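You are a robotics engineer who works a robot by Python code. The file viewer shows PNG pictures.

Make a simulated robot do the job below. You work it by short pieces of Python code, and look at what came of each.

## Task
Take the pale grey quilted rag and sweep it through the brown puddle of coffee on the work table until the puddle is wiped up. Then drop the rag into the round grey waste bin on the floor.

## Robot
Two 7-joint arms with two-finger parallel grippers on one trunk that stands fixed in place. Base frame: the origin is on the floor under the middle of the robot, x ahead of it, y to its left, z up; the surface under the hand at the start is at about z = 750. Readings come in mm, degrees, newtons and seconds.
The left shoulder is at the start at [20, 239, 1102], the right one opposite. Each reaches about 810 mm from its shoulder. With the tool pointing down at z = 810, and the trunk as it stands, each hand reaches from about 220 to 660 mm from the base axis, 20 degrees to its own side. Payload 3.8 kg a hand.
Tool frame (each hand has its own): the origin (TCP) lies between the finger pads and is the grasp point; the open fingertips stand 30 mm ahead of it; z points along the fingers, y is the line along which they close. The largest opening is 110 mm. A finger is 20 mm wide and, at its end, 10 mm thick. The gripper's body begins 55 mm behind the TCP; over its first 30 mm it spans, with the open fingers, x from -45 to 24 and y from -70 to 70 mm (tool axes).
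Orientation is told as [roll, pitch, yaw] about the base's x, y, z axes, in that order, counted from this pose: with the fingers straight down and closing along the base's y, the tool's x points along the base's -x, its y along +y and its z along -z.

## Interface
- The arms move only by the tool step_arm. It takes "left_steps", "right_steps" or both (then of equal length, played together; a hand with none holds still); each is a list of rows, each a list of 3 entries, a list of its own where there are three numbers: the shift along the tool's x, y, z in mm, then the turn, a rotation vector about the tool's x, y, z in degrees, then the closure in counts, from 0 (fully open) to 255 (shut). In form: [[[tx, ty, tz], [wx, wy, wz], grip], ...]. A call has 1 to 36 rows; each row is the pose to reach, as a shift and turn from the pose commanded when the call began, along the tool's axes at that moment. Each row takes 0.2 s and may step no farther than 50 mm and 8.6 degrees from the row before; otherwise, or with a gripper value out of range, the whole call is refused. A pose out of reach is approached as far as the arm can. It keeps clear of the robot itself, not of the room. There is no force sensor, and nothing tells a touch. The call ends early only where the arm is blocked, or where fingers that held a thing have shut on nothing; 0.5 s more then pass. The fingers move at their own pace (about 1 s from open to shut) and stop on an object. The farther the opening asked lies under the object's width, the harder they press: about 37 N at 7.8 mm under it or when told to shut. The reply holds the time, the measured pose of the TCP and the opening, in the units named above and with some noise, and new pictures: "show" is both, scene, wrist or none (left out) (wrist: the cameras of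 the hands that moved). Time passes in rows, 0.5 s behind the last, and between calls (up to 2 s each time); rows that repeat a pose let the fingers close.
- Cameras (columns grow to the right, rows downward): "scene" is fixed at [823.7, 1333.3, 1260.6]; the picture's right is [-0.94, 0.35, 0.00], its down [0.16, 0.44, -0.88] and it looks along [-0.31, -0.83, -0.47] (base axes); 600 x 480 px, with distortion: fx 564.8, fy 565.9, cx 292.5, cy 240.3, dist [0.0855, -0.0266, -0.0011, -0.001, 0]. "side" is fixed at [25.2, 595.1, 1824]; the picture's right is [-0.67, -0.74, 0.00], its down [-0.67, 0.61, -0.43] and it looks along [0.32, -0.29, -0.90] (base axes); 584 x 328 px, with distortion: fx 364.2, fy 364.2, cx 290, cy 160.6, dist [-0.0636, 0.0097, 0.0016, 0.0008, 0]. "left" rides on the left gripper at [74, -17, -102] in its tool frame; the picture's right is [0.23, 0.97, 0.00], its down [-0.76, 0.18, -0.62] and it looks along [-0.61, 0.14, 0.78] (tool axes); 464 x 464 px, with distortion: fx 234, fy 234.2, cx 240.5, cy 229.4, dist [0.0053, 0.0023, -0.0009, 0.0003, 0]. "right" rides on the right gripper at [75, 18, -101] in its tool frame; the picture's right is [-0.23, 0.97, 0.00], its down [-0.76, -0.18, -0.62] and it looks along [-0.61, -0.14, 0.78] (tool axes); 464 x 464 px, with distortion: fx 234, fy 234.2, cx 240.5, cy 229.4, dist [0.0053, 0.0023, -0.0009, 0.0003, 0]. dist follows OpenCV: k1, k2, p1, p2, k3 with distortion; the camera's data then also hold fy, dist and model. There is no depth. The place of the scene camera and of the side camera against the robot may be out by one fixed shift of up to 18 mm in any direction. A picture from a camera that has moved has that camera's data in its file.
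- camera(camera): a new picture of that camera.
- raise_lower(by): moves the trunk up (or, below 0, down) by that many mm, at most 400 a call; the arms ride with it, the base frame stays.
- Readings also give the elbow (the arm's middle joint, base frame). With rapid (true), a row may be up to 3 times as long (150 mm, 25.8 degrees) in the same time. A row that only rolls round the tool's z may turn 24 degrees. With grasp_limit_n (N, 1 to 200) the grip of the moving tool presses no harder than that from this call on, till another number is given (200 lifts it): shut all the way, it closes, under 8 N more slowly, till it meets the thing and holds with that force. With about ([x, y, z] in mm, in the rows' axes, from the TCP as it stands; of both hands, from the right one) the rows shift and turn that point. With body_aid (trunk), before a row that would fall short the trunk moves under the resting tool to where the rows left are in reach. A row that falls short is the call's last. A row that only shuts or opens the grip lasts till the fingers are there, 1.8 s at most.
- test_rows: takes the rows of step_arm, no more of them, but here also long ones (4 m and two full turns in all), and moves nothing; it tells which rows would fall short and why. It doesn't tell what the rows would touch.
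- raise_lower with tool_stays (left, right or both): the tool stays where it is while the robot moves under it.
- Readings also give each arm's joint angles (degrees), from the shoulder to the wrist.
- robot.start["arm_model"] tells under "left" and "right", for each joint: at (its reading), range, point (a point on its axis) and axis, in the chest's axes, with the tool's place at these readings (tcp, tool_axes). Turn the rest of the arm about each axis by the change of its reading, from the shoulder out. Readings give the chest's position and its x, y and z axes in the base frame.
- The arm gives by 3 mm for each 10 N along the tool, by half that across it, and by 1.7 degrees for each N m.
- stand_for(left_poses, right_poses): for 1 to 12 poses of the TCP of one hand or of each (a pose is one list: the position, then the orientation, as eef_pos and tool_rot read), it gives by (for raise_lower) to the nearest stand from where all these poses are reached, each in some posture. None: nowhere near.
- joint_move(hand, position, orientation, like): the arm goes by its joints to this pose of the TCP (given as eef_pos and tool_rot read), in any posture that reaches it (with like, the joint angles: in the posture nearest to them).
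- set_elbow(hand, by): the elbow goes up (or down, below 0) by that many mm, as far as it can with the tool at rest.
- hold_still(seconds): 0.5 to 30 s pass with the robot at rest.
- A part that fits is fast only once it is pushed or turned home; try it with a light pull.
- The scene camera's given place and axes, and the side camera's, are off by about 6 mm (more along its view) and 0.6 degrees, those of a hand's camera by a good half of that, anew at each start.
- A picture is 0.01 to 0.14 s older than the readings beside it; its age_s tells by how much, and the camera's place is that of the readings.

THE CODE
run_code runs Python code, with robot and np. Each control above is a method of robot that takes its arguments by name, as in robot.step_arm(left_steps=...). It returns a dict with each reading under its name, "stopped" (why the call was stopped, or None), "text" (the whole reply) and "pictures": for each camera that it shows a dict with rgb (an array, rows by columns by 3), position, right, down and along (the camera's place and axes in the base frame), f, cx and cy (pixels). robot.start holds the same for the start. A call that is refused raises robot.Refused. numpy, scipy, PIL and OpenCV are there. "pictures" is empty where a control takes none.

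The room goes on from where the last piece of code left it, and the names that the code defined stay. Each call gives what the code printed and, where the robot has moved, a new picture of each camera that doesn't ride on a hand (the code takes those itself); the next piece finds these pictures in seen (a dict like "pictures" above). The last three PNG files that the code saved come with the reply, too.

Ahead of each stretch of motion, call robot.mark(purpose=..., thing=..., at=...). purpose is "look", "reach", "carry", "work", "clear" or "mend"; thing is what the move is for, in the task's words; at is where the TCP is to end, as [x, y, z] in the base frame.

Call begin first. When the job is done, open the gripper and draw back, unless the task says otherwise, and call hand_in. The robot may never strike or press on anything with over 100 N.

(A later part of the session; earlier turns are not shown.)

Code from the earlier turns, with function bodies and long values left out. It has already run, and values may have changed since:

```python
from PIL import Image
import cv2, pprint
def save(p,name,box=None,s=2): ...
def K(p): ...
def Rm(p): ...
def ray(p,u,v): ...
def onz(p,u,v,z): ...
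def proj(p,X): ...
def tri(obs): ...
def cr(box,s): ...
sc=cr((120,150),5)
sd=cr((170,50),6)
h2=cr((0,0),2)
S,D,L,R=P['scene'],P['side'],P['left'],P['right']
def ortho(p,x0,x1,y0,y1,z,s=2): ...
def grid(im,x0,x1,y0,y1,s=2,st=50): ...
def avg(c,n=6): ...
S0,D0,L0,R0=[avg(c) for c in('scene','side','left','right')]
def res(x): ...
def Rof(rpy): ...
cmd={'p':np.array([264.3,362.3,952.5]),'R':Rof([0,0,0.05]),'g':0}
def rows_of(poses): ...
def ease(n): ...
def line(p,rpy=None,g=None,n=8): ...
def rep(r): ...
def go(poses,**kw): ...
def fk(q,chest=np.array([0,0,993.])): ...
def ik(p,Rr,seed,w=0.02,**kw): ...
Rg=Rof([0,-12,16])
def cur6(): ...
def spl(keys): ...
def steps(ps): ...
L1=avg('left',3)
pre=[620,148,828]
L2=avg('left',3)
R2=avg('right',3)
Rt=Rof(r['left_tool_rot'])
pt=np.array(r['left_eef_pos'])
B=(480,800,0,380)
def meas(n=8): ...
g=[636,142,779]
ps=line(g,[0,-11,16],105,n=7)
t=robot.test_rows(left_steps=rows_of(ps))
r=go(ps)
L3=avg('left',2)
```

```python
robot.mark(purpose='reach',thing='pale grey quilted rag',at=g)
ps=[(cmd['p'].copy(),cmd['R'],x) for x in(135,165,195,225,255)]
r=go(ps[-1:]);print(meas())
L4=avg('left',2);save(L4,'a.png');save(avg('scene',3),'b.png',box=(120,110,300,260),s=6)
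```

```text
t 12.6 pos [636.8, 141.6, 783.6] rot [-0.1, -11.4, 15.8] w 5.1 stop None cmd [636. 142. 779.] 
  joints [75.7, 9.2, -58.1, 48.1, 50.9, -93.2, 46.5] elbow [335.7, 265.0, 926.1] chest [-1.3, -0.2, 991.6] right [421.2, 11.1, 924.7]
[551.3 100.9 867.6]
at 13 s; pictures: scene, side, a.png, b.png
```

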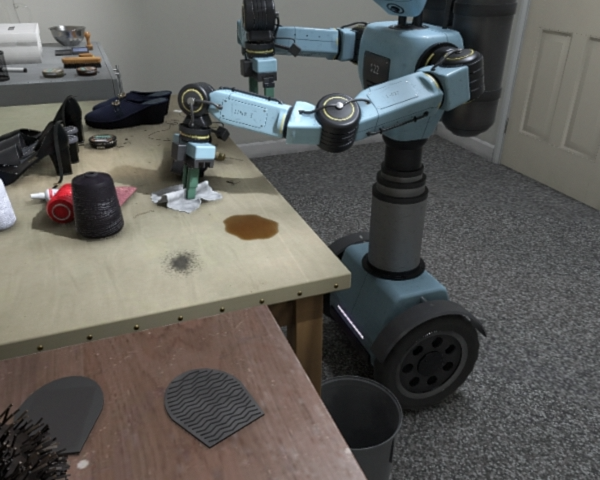

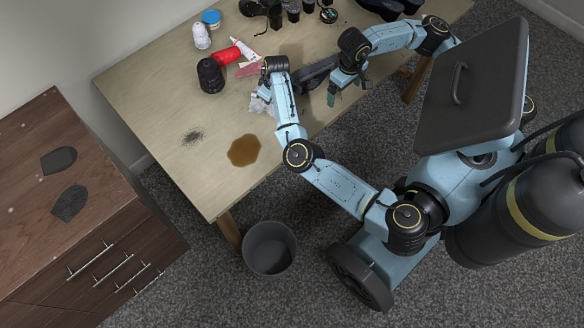

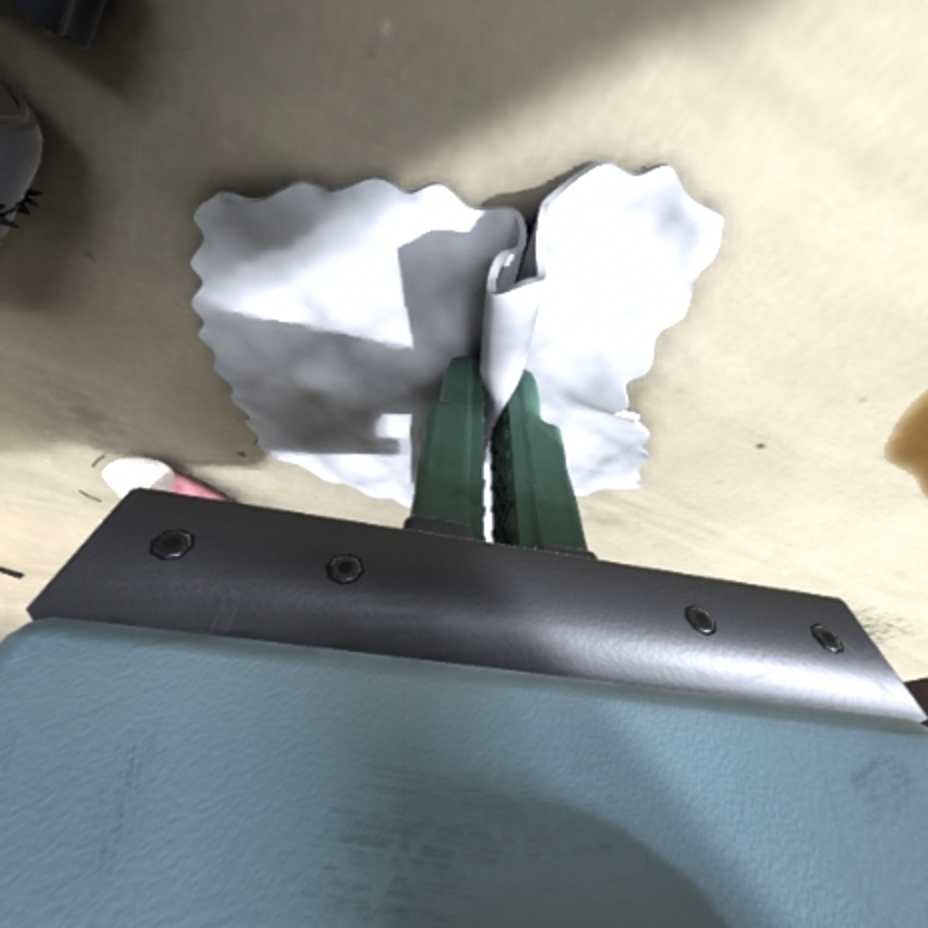

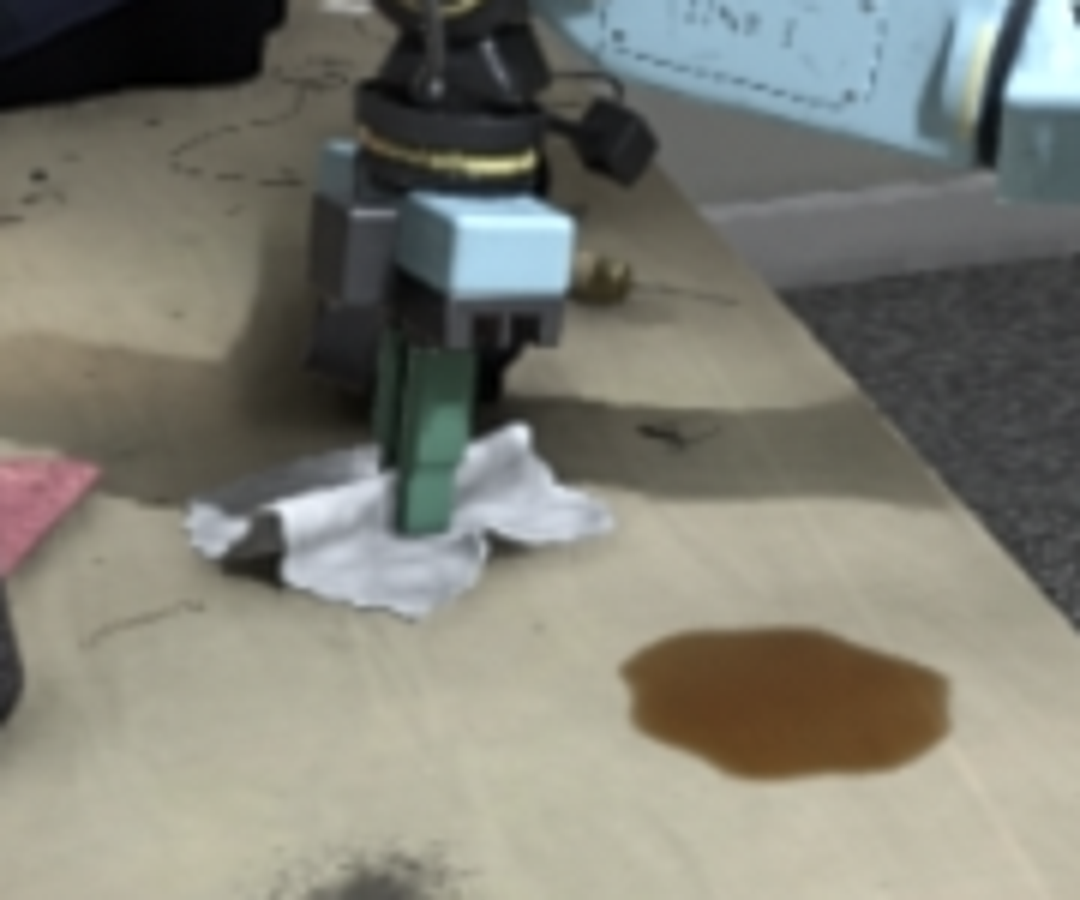

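```python
ps=spl([(3,[620,152,785,0,-11,15,255]),(9,[556,215,783,0,-11,10,255]),(13,[545,275,782,0,-11,8,255]),(23,[541,410,782,0,-11,8,255]),(27,[540,445,782,0,-11,8,255])])
t=robot.test_rows(left_steps=rows_of(ps));print(t['text'],steps(ps))
assert 'every row' in t['text']
robot.mark(purpose='work',thing='brown puddle of coffee',at=[540,445,782])
r=go(ps)
L5=avg('left',2);save(L5,'a.png');S5=avg('scene',3);save(S5,'b.png',box=(170,150,350,300),s=6)
B=(400,750,150,580);Image.fromarray(grid(ortho(L5,*B,750),*B)).save('c.png')
```

```text
every row is in reach (np.float64(17.5), np.float64(1.0))
t 18.3 pos [538.6, 443.0, 783.5] rot [-0.3, -11.2, 8.1] w 4.5 stop None cmd [540. 445. 782.] 
  joints [61.6, 53.7, -48.0, 76.9, 65.4, -93.0, 22.2] elbow [211.2, 485.9, 908.7] chest [-1.4, -0.7, 991.6] right [420.7, 10.2, 924.6]
at 18 s; pictures: scene, side, a.png, b.png, c.png
```

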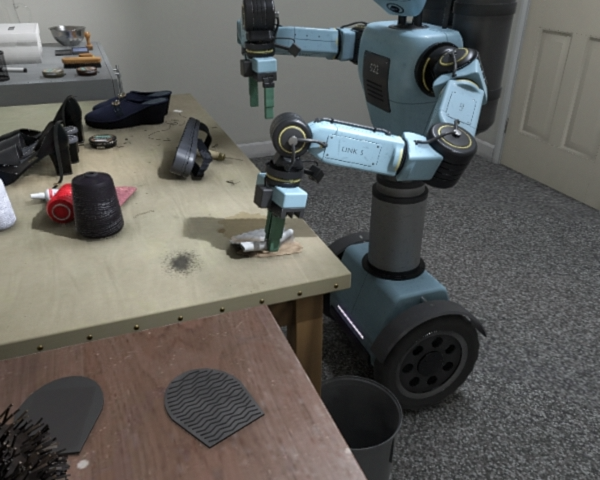

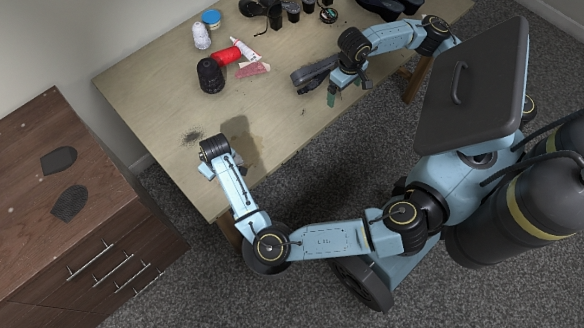

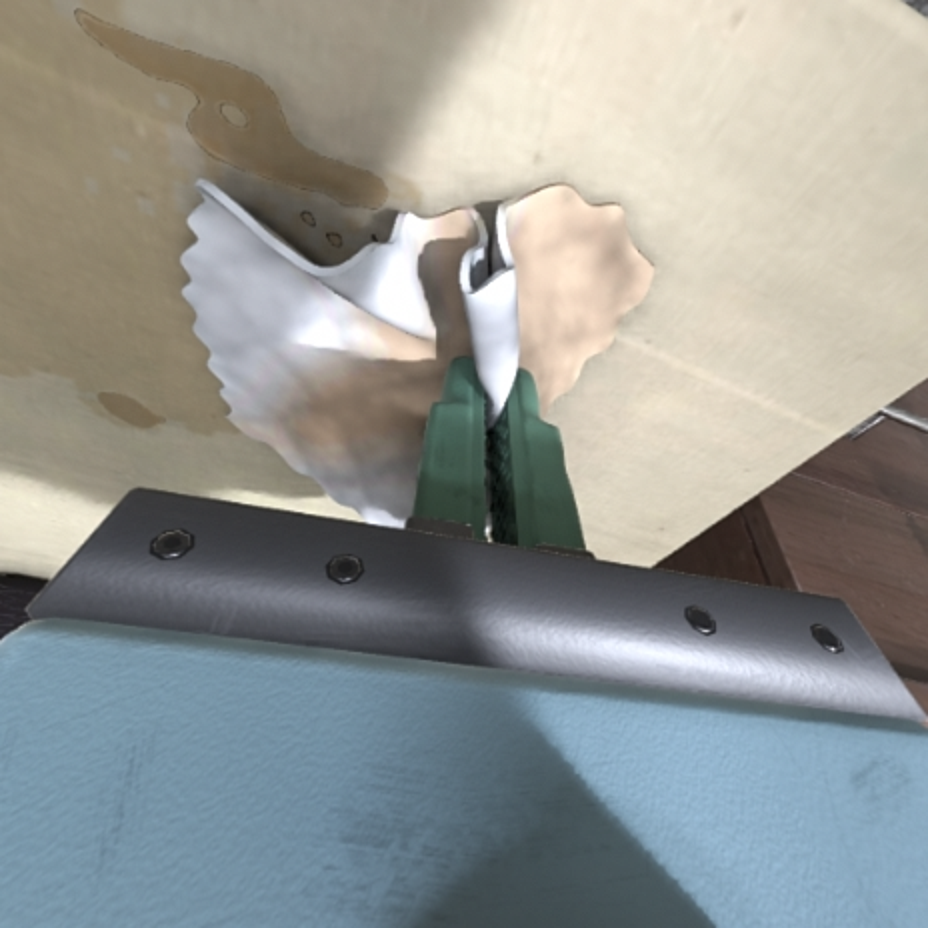

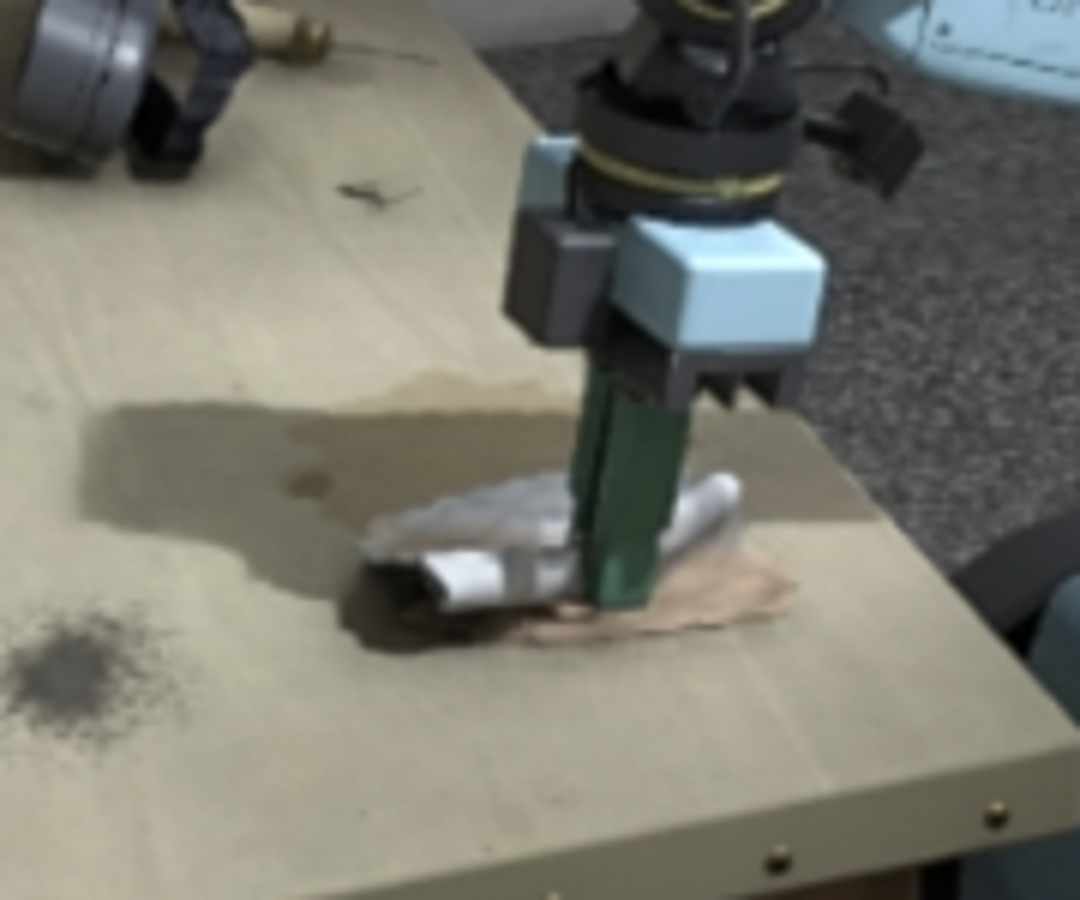

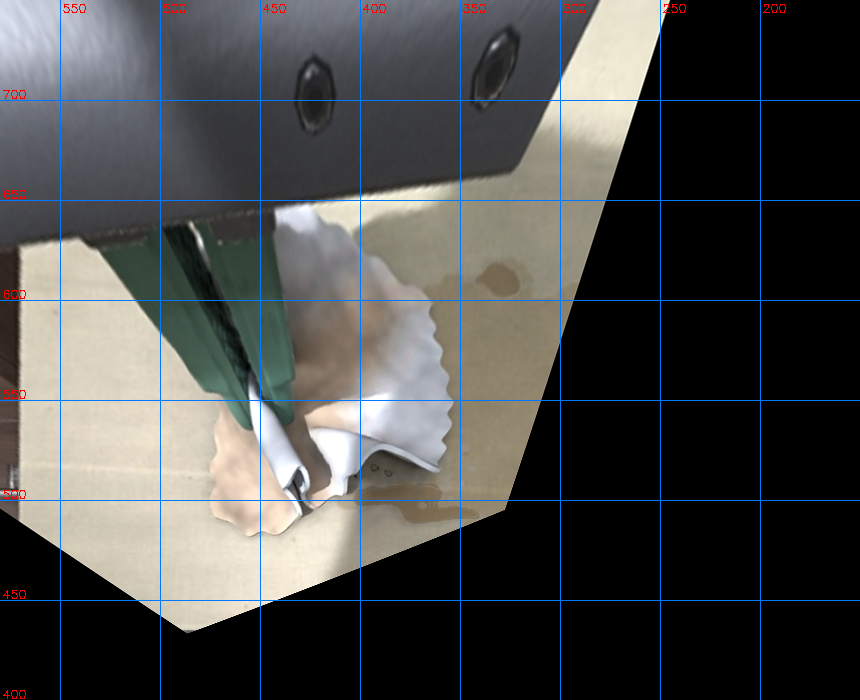

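```python
D5=avg('side',6);S5=avg('scene',6)
def chroma(im):
    im=im.astype(float)+1;return np.log(im[...,0]/im[...,2])
def resid(p,p0,B,s=2):
    a=ortho(p,*B,750,s);c=cv2.GaussianBlur(chroma(a),(0,0),2);c-=np.median(c)
    h=cv2.applyColorMap(np.clip(c/.5*255+40,0,255).astype('u1'),cv2.COLORMAP_INFERNO)[...,::-1]
    return np.hstack([grid(a,*B,s),grid(np.ascontiguousarray(h),*B,s)])
B=(430,680,200,520)
Image.fromarray(resid(D5,D0,B)).save('a.png');Image.fromarray(resid(S5,S0,B)).save('b.png');Image.fromarray(resid(avg('right',4),S0,B)).save('c.png')
```

```text
at 18 s; pictures: a.png, b.png, c.png
```

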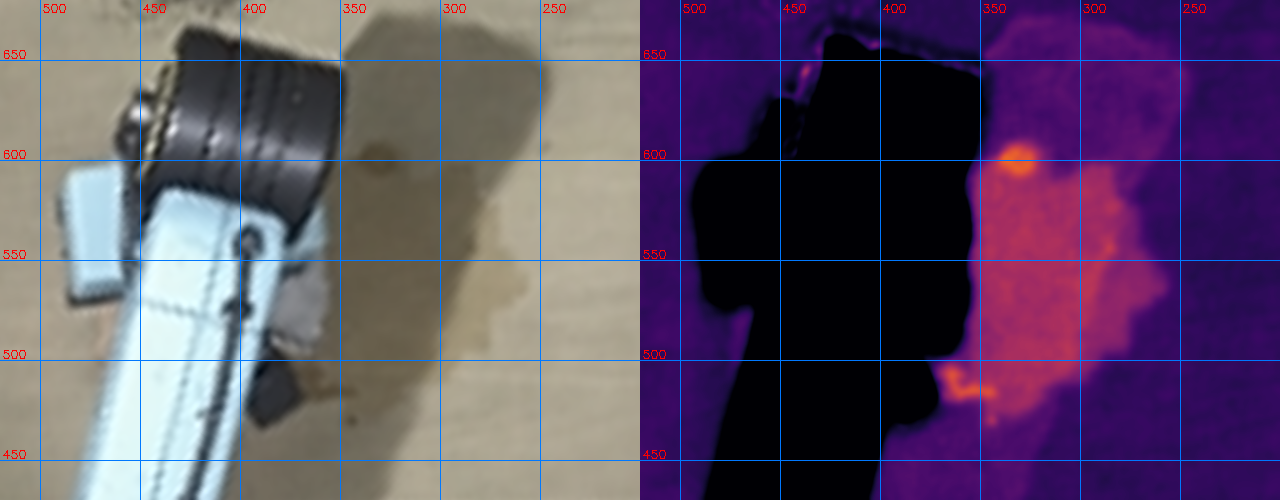

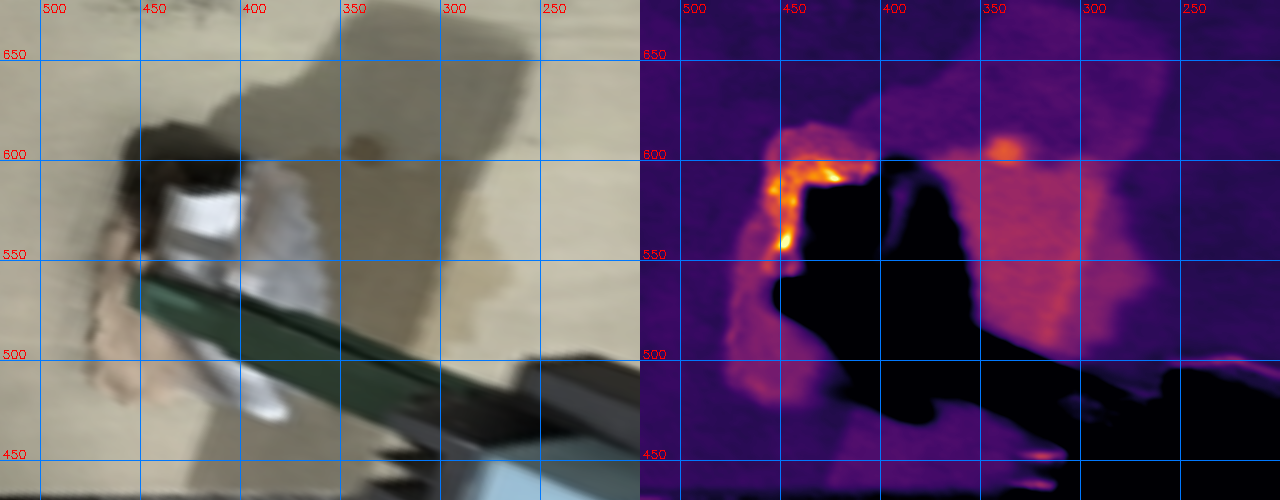

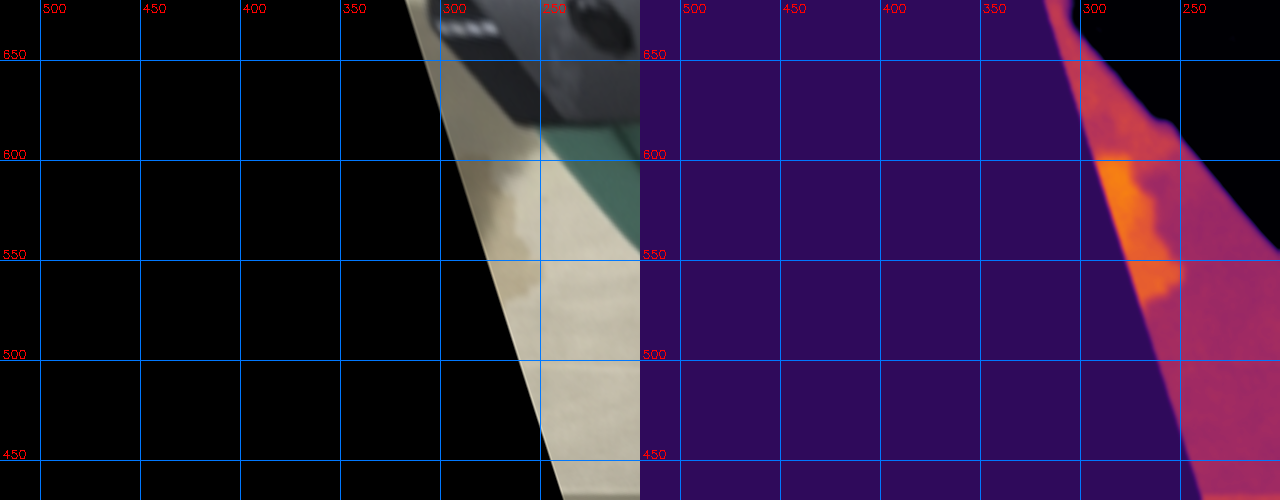

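```python
ps=spl([(4,[512,428,781.5,0,-11,8,255]),(7,[504,385,781.5,0,-11,8,255]),(15,[506,280,781.5,0,-11,8,255]),(19,[528,235,781.5,0,-11,8,255]),(23,[560,222,781.5,0,-11,8,255])])
t=robot.test_rows(left_steps=rows_of(ps));print(t['text'],steps(ps))
assert 'every row' in t['text']
robot.mark(purpose='work',thing='brown puddle of coffee',at=[560,222,781.5])
r=go(ps)
L6=avg('left',2);save(L6,'a.png');S6=avg('scene',4);save(S6,'b.png',box=(170,150,350,300),s=6)
Image.fromarray(resid(S6,S0,B)).save('c.png')
```

```text
every row is in reach (np.float64(16.4), np.float64(0.0))
t 23.2 pos [558.0, 222.6, 783.9] rot [0.1, -10.9, 8.3] w 4.6 stop None cmd [560.  222.  781.5] 
  joints [65.9, 31.4, -54.9, 82.8, 57.5, -100.6, 47.4] elbow [289.9, 385.6, 890.8] chest [-0.7, 0.4, 992.8] right [420.4, 10.5, 924.8]
at 23 s; pictures: scene, side, a.png, b.png, c.png
```

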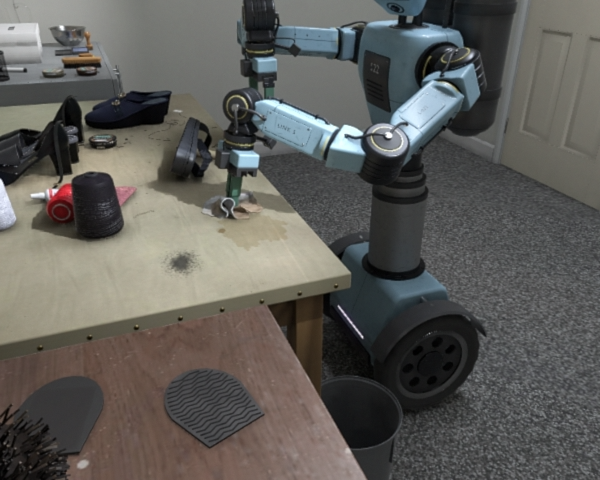

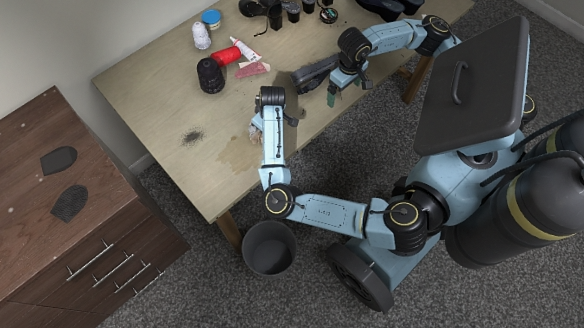

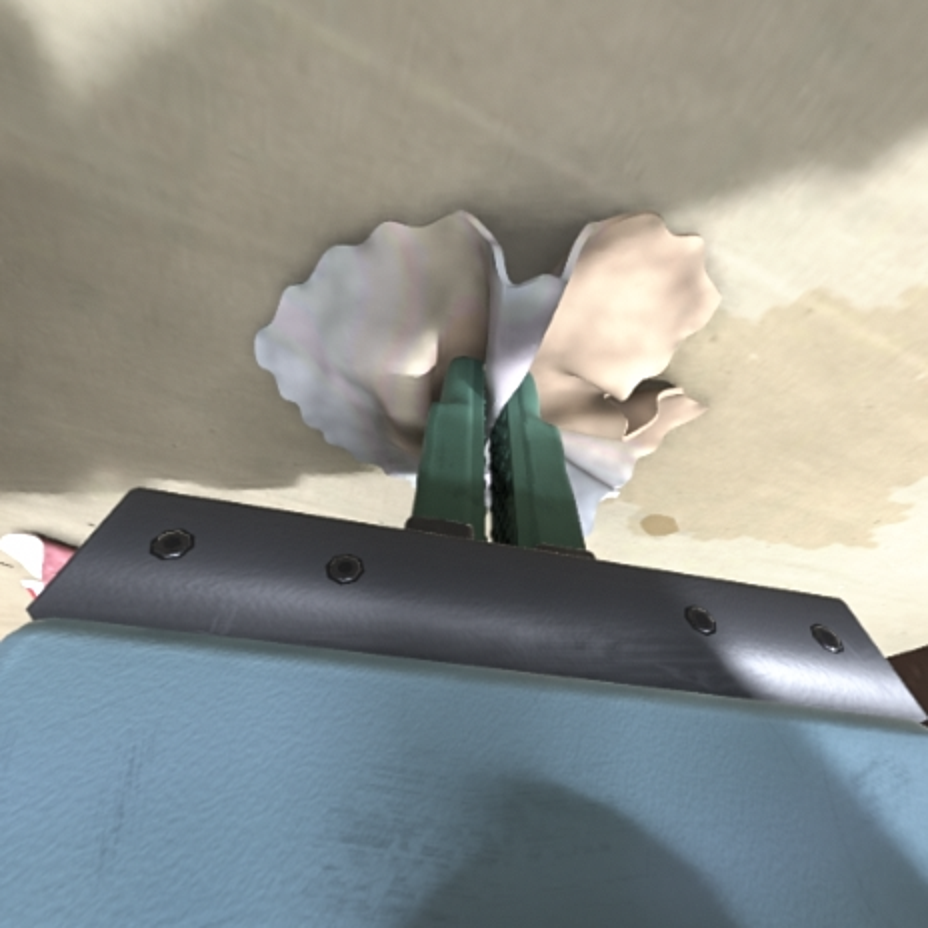

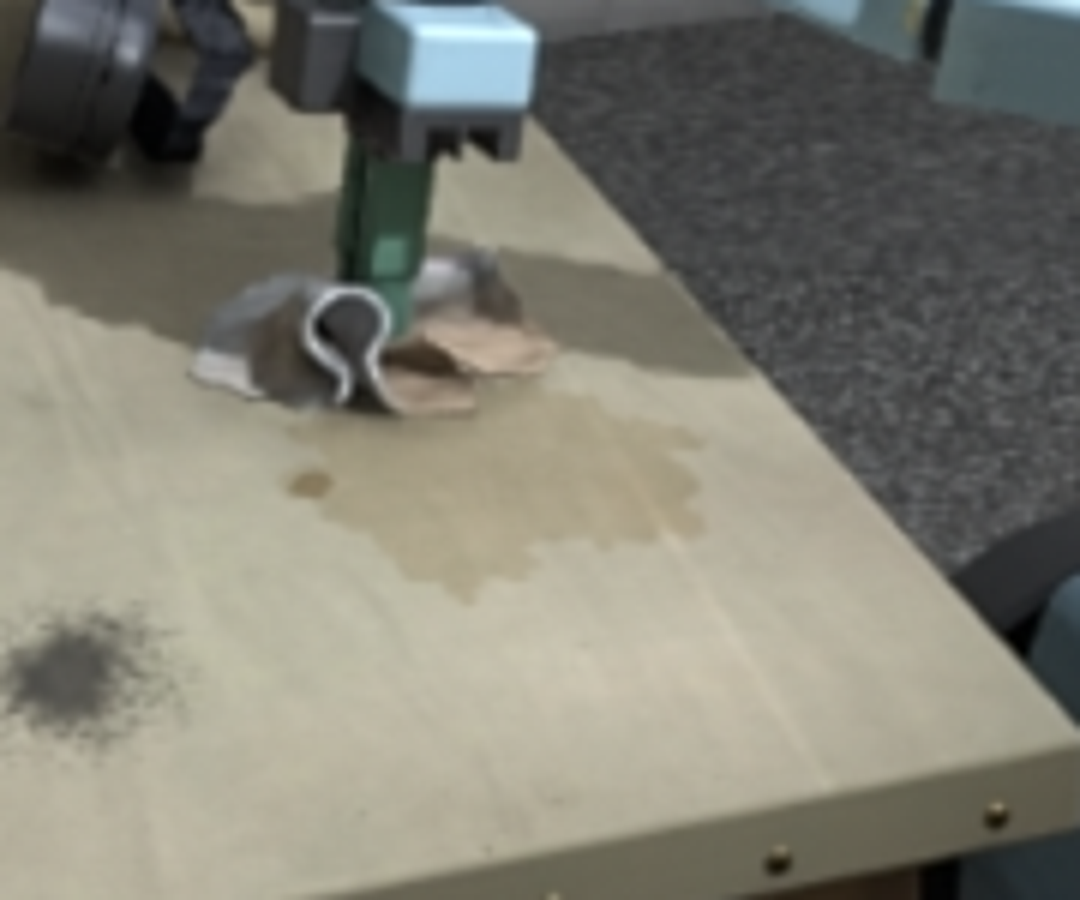

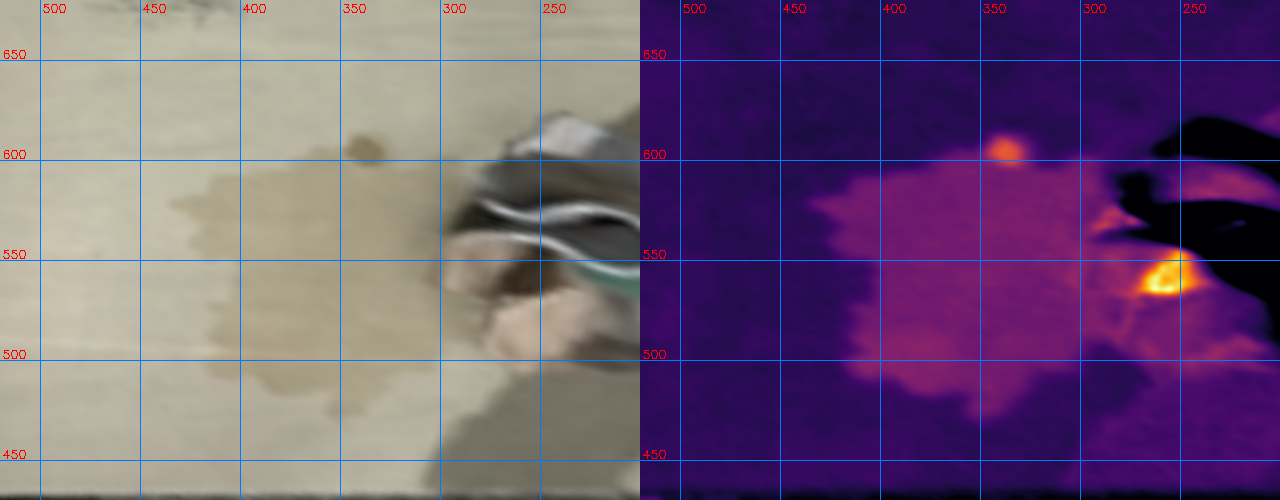

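```python
ps=spl([(4,[588,245,781.5,0,-11,8,255]),(8,[600,295,781.5,0,-11,8,255]),(14,[598,370,781.5,0,-11,8,255]),(19,[574,430,781.5,0,-11,8,255]),(23,[548,458,781.5,0,-11,8,255])])
t=robot.test_rows(left_steps=rows_of(ps));print(t['text'],steps(ps))
assert 'every row' in t['text']
robot.mark(purpose='work',thing='brown puddle of coffee',at=[548,458,781.5])
r=go(ps)
L7=avg('left',3);save(L7,'a.png');S7=avg('scene',4);save(S7,'b.png',box=(170,150,350,300),s=6);D7=avg('side',4)
Image.fromarray(np.vstack([resid(S7,S0,B),resid(D7,S0,B)])).save('c.png')
```

```text
every row is in reach (np.float64(14.2), np.float64(0.0))
t 28.2 pos [549.1, 456.0, 783.1] rot [-0.2, -11.1, 8.0] w 4.2 stop None cmd [548.  458.  781.5] 
  joints [63.6, 52.8, -49.0, 72.1, 65.2, -92.2, 18.8] elbow [218.4, 482.4, 911.2] chest [-0.4, -0.9, 991.9] right [420.8, 10.2, 924.6]
at 28 s; pictures: scene, side, a.png, b.png, c.png
```

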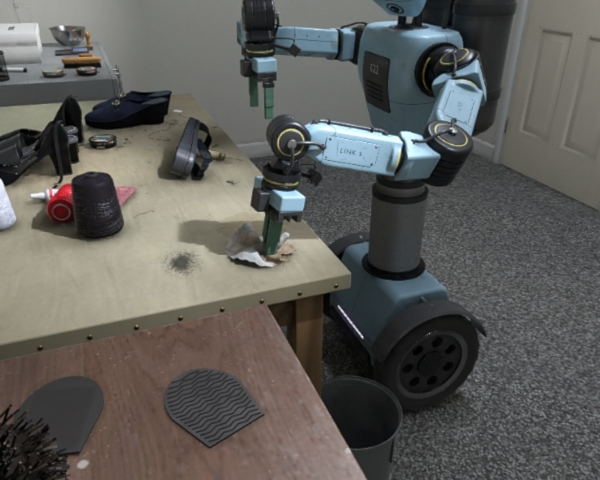

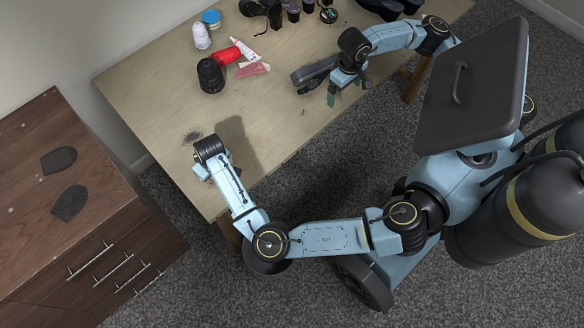

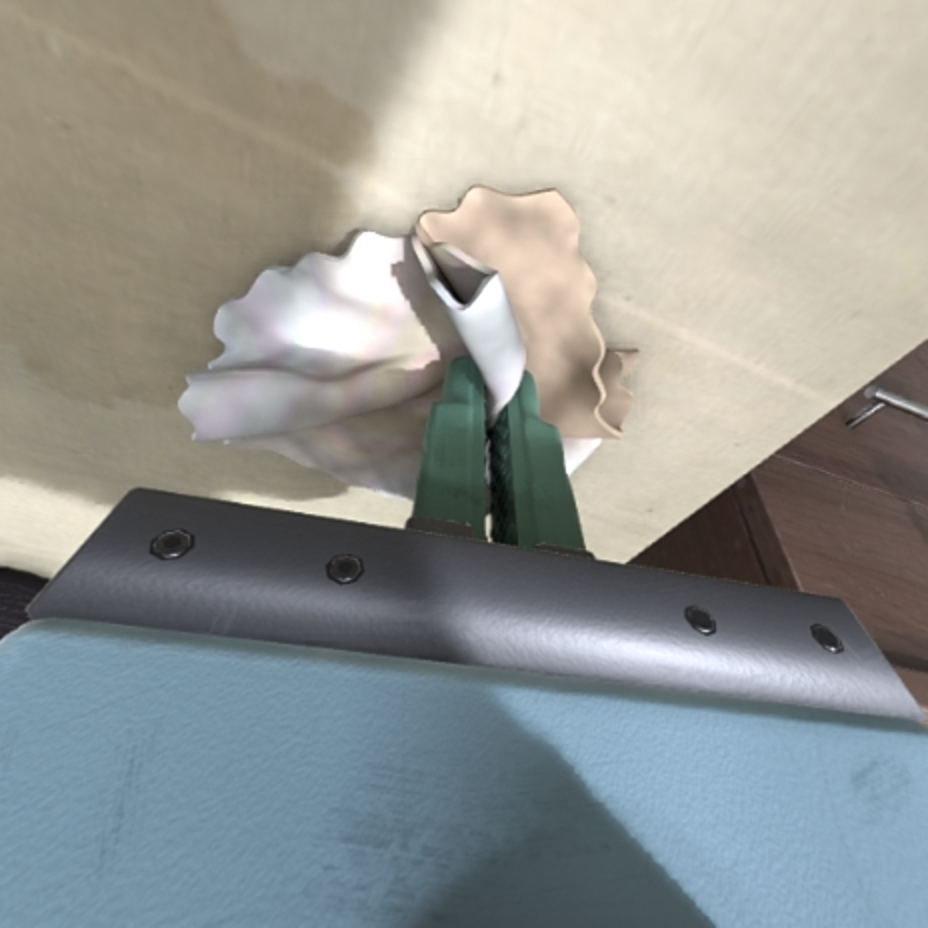

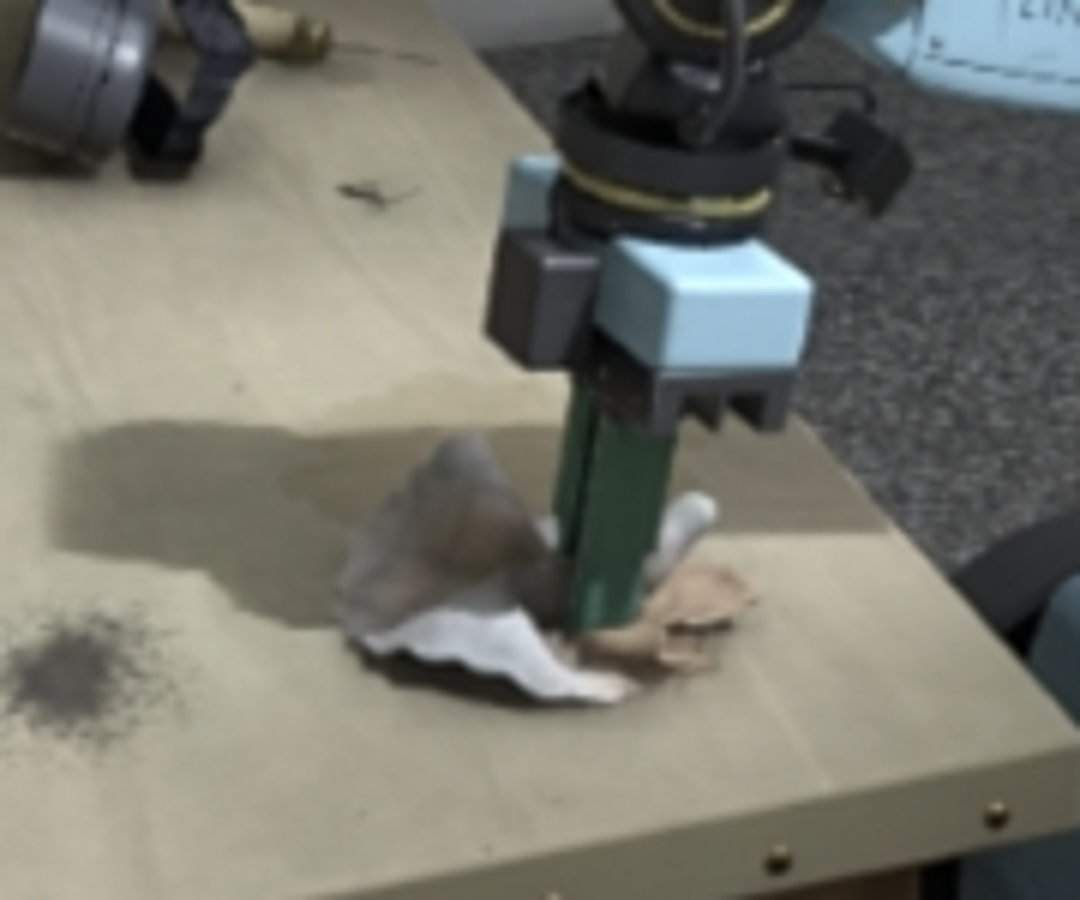

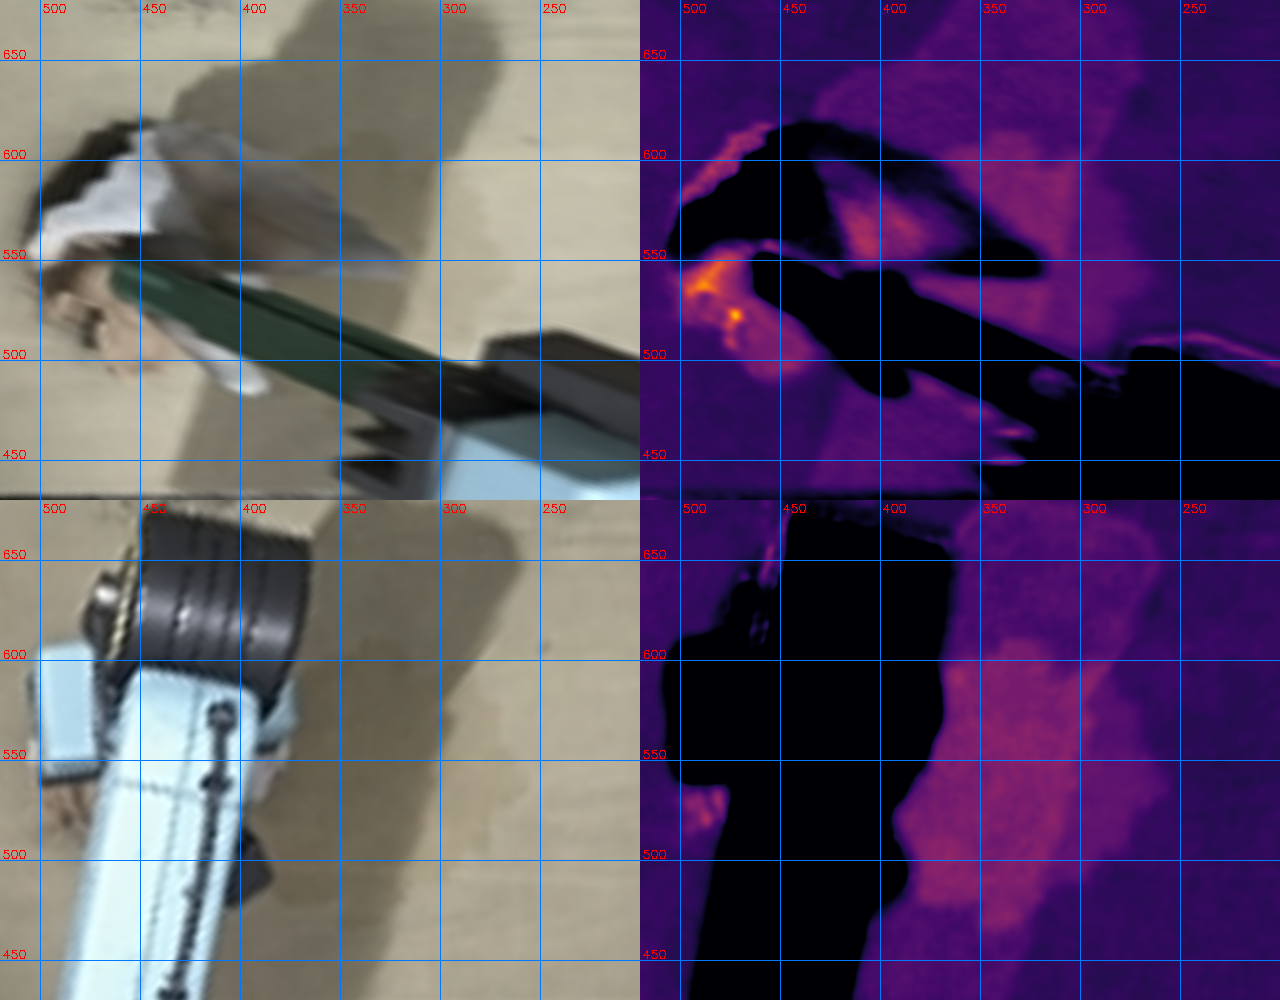

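```python
end=[332,431,410]
ps=spl([(5,[532,456,862,0,-10,7,255]),(9,[440,444,885,0,-7,4,255]),(13,[345,433,850,0,-4,1,255]),(17,[326,431,730,0,-2,0,255]),(23,[328,431,505,0,0,0,255]),(28,end+[0,0,0,255])])
t=robot.test_rows(left_steps=rows_of(ps));print(t['text'],steps(ps))
assert 'every row' in t['text'] and steps(ps)[0]<50
robot.mark(purpose='carry',thing='pale grey quilted rag',at=end)
r=go(ps)
L8=avg('left',2);save(L8,'a.png');S8=avg('scene',4);save(S8,'b.png',box=(270,240,470,480),s=4);D8=avg('side',4)
B=(430,700,150,560)
Image.fromarray(np.vstack([resid(S8,S0,B),resid(D8,S0,B)])).save('c.png')
```

```text
every row is in reach (np.float64(41.9), np.float64(1.2))
t 34.2 pos [333.7, 430.4, 409.8] rot [0.0, -0.1, -0.1] w 4.2 stop None cmd [332. 431. 410.] 
  joints [25.9, 54.2, -68.8, 72.2, 63.0, -48.8, 21.0] elbow [120.4, 486.0, 807.6] chest [-0.3, -0.5, 991.8] right [421.0, 10.6, 924.5]
at 35 s; pictures: scene, side, a.png, b.png, c.png
```

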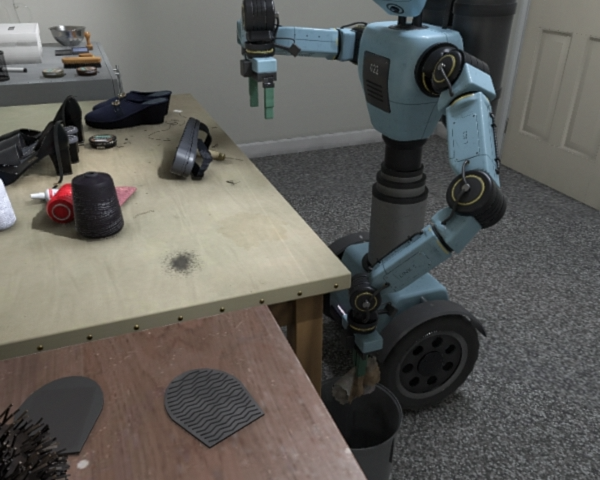

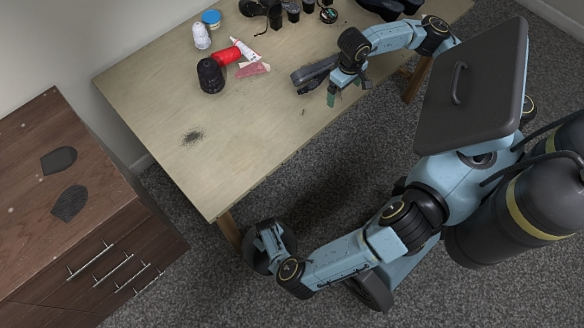

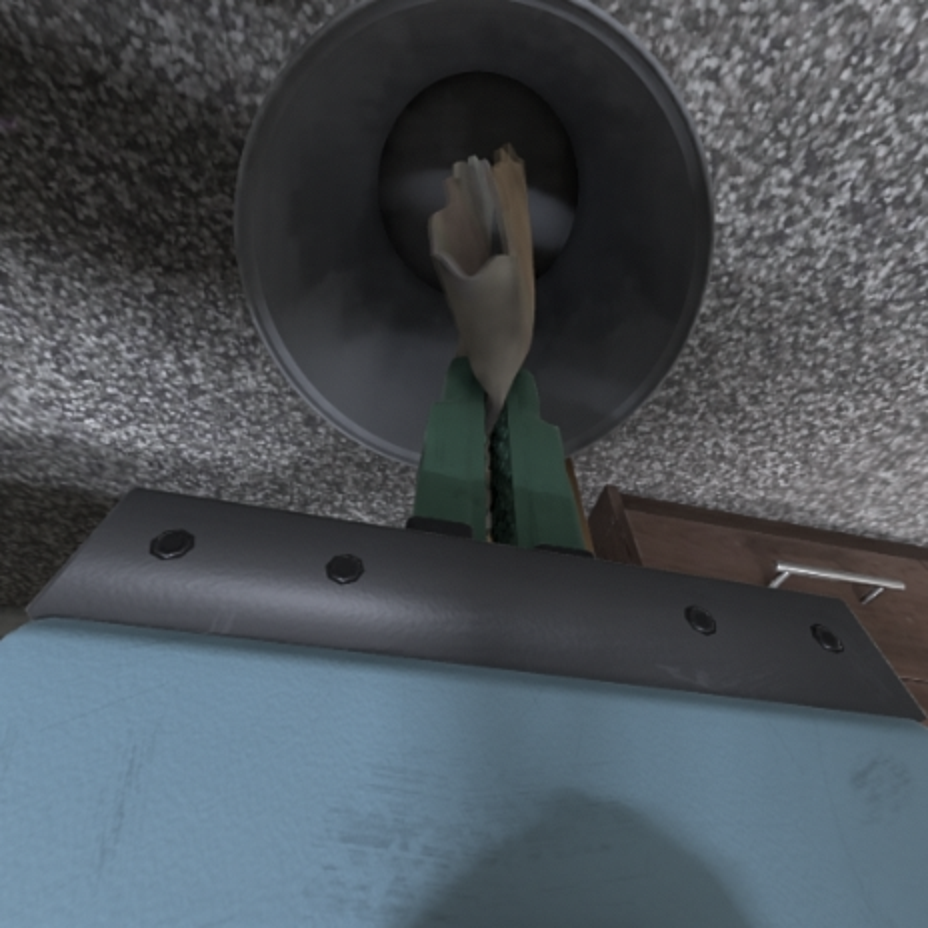

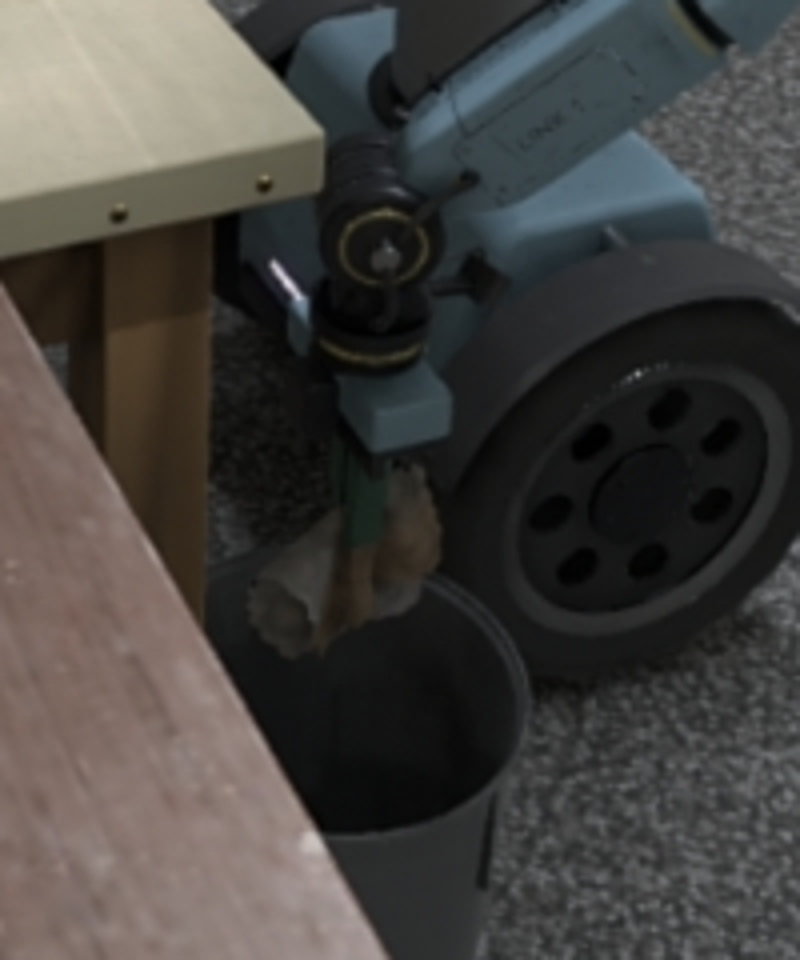

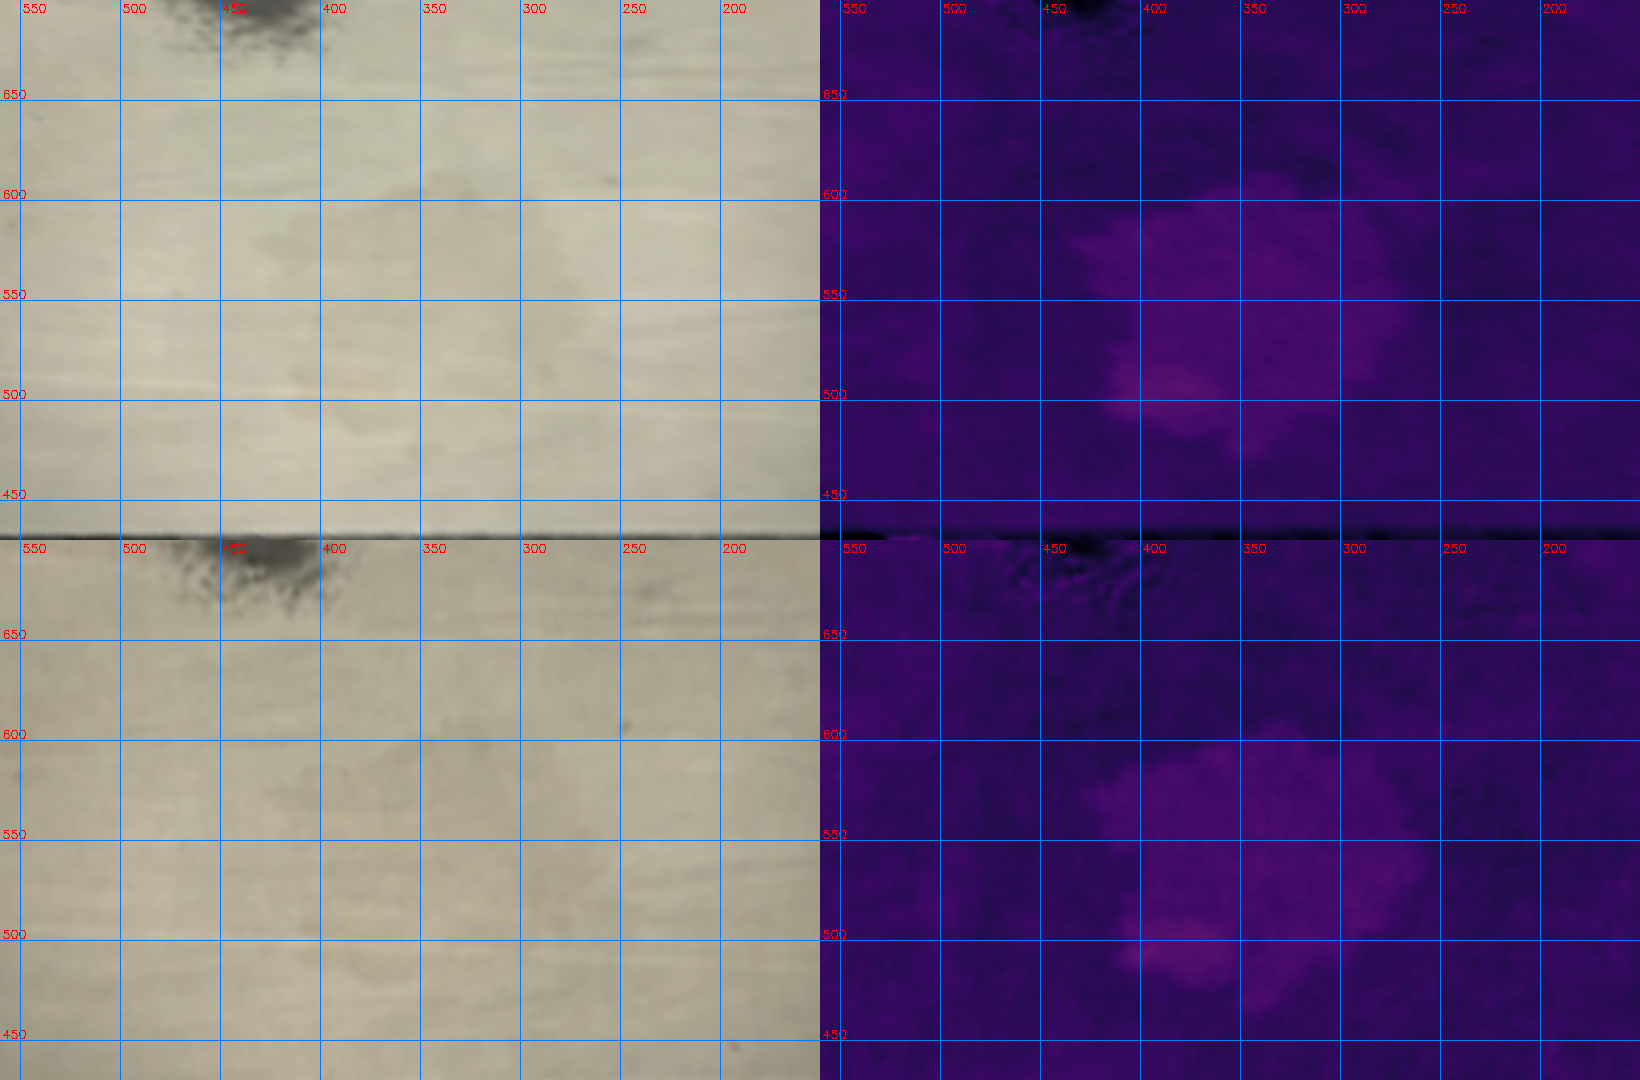

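```python
robot.mark(purpose='clear',thing='pale grey quilted rag',at=end)
r=go([(cmd['p'].copy(),cmd['R'],0)],show='wrist')
save(r['pictures']['left'],'a.png')
```

```text
t 36.1 pos [333.6, 430.9, 409.8] rot [0.0, -0.1, -0.1] w 109.4 stop None cmd [332. 431. 410.] 
  joints [25.8, 54.2, -68.7, 72.2, 63.0, -48.7, 21.0] elbow [120.4, 486.0, 807.6] chest [-0.3, -0.5, 991.8] right [421.0, 10.6, 924.5]
at 36 s; pictures: scene, side, a.png
```

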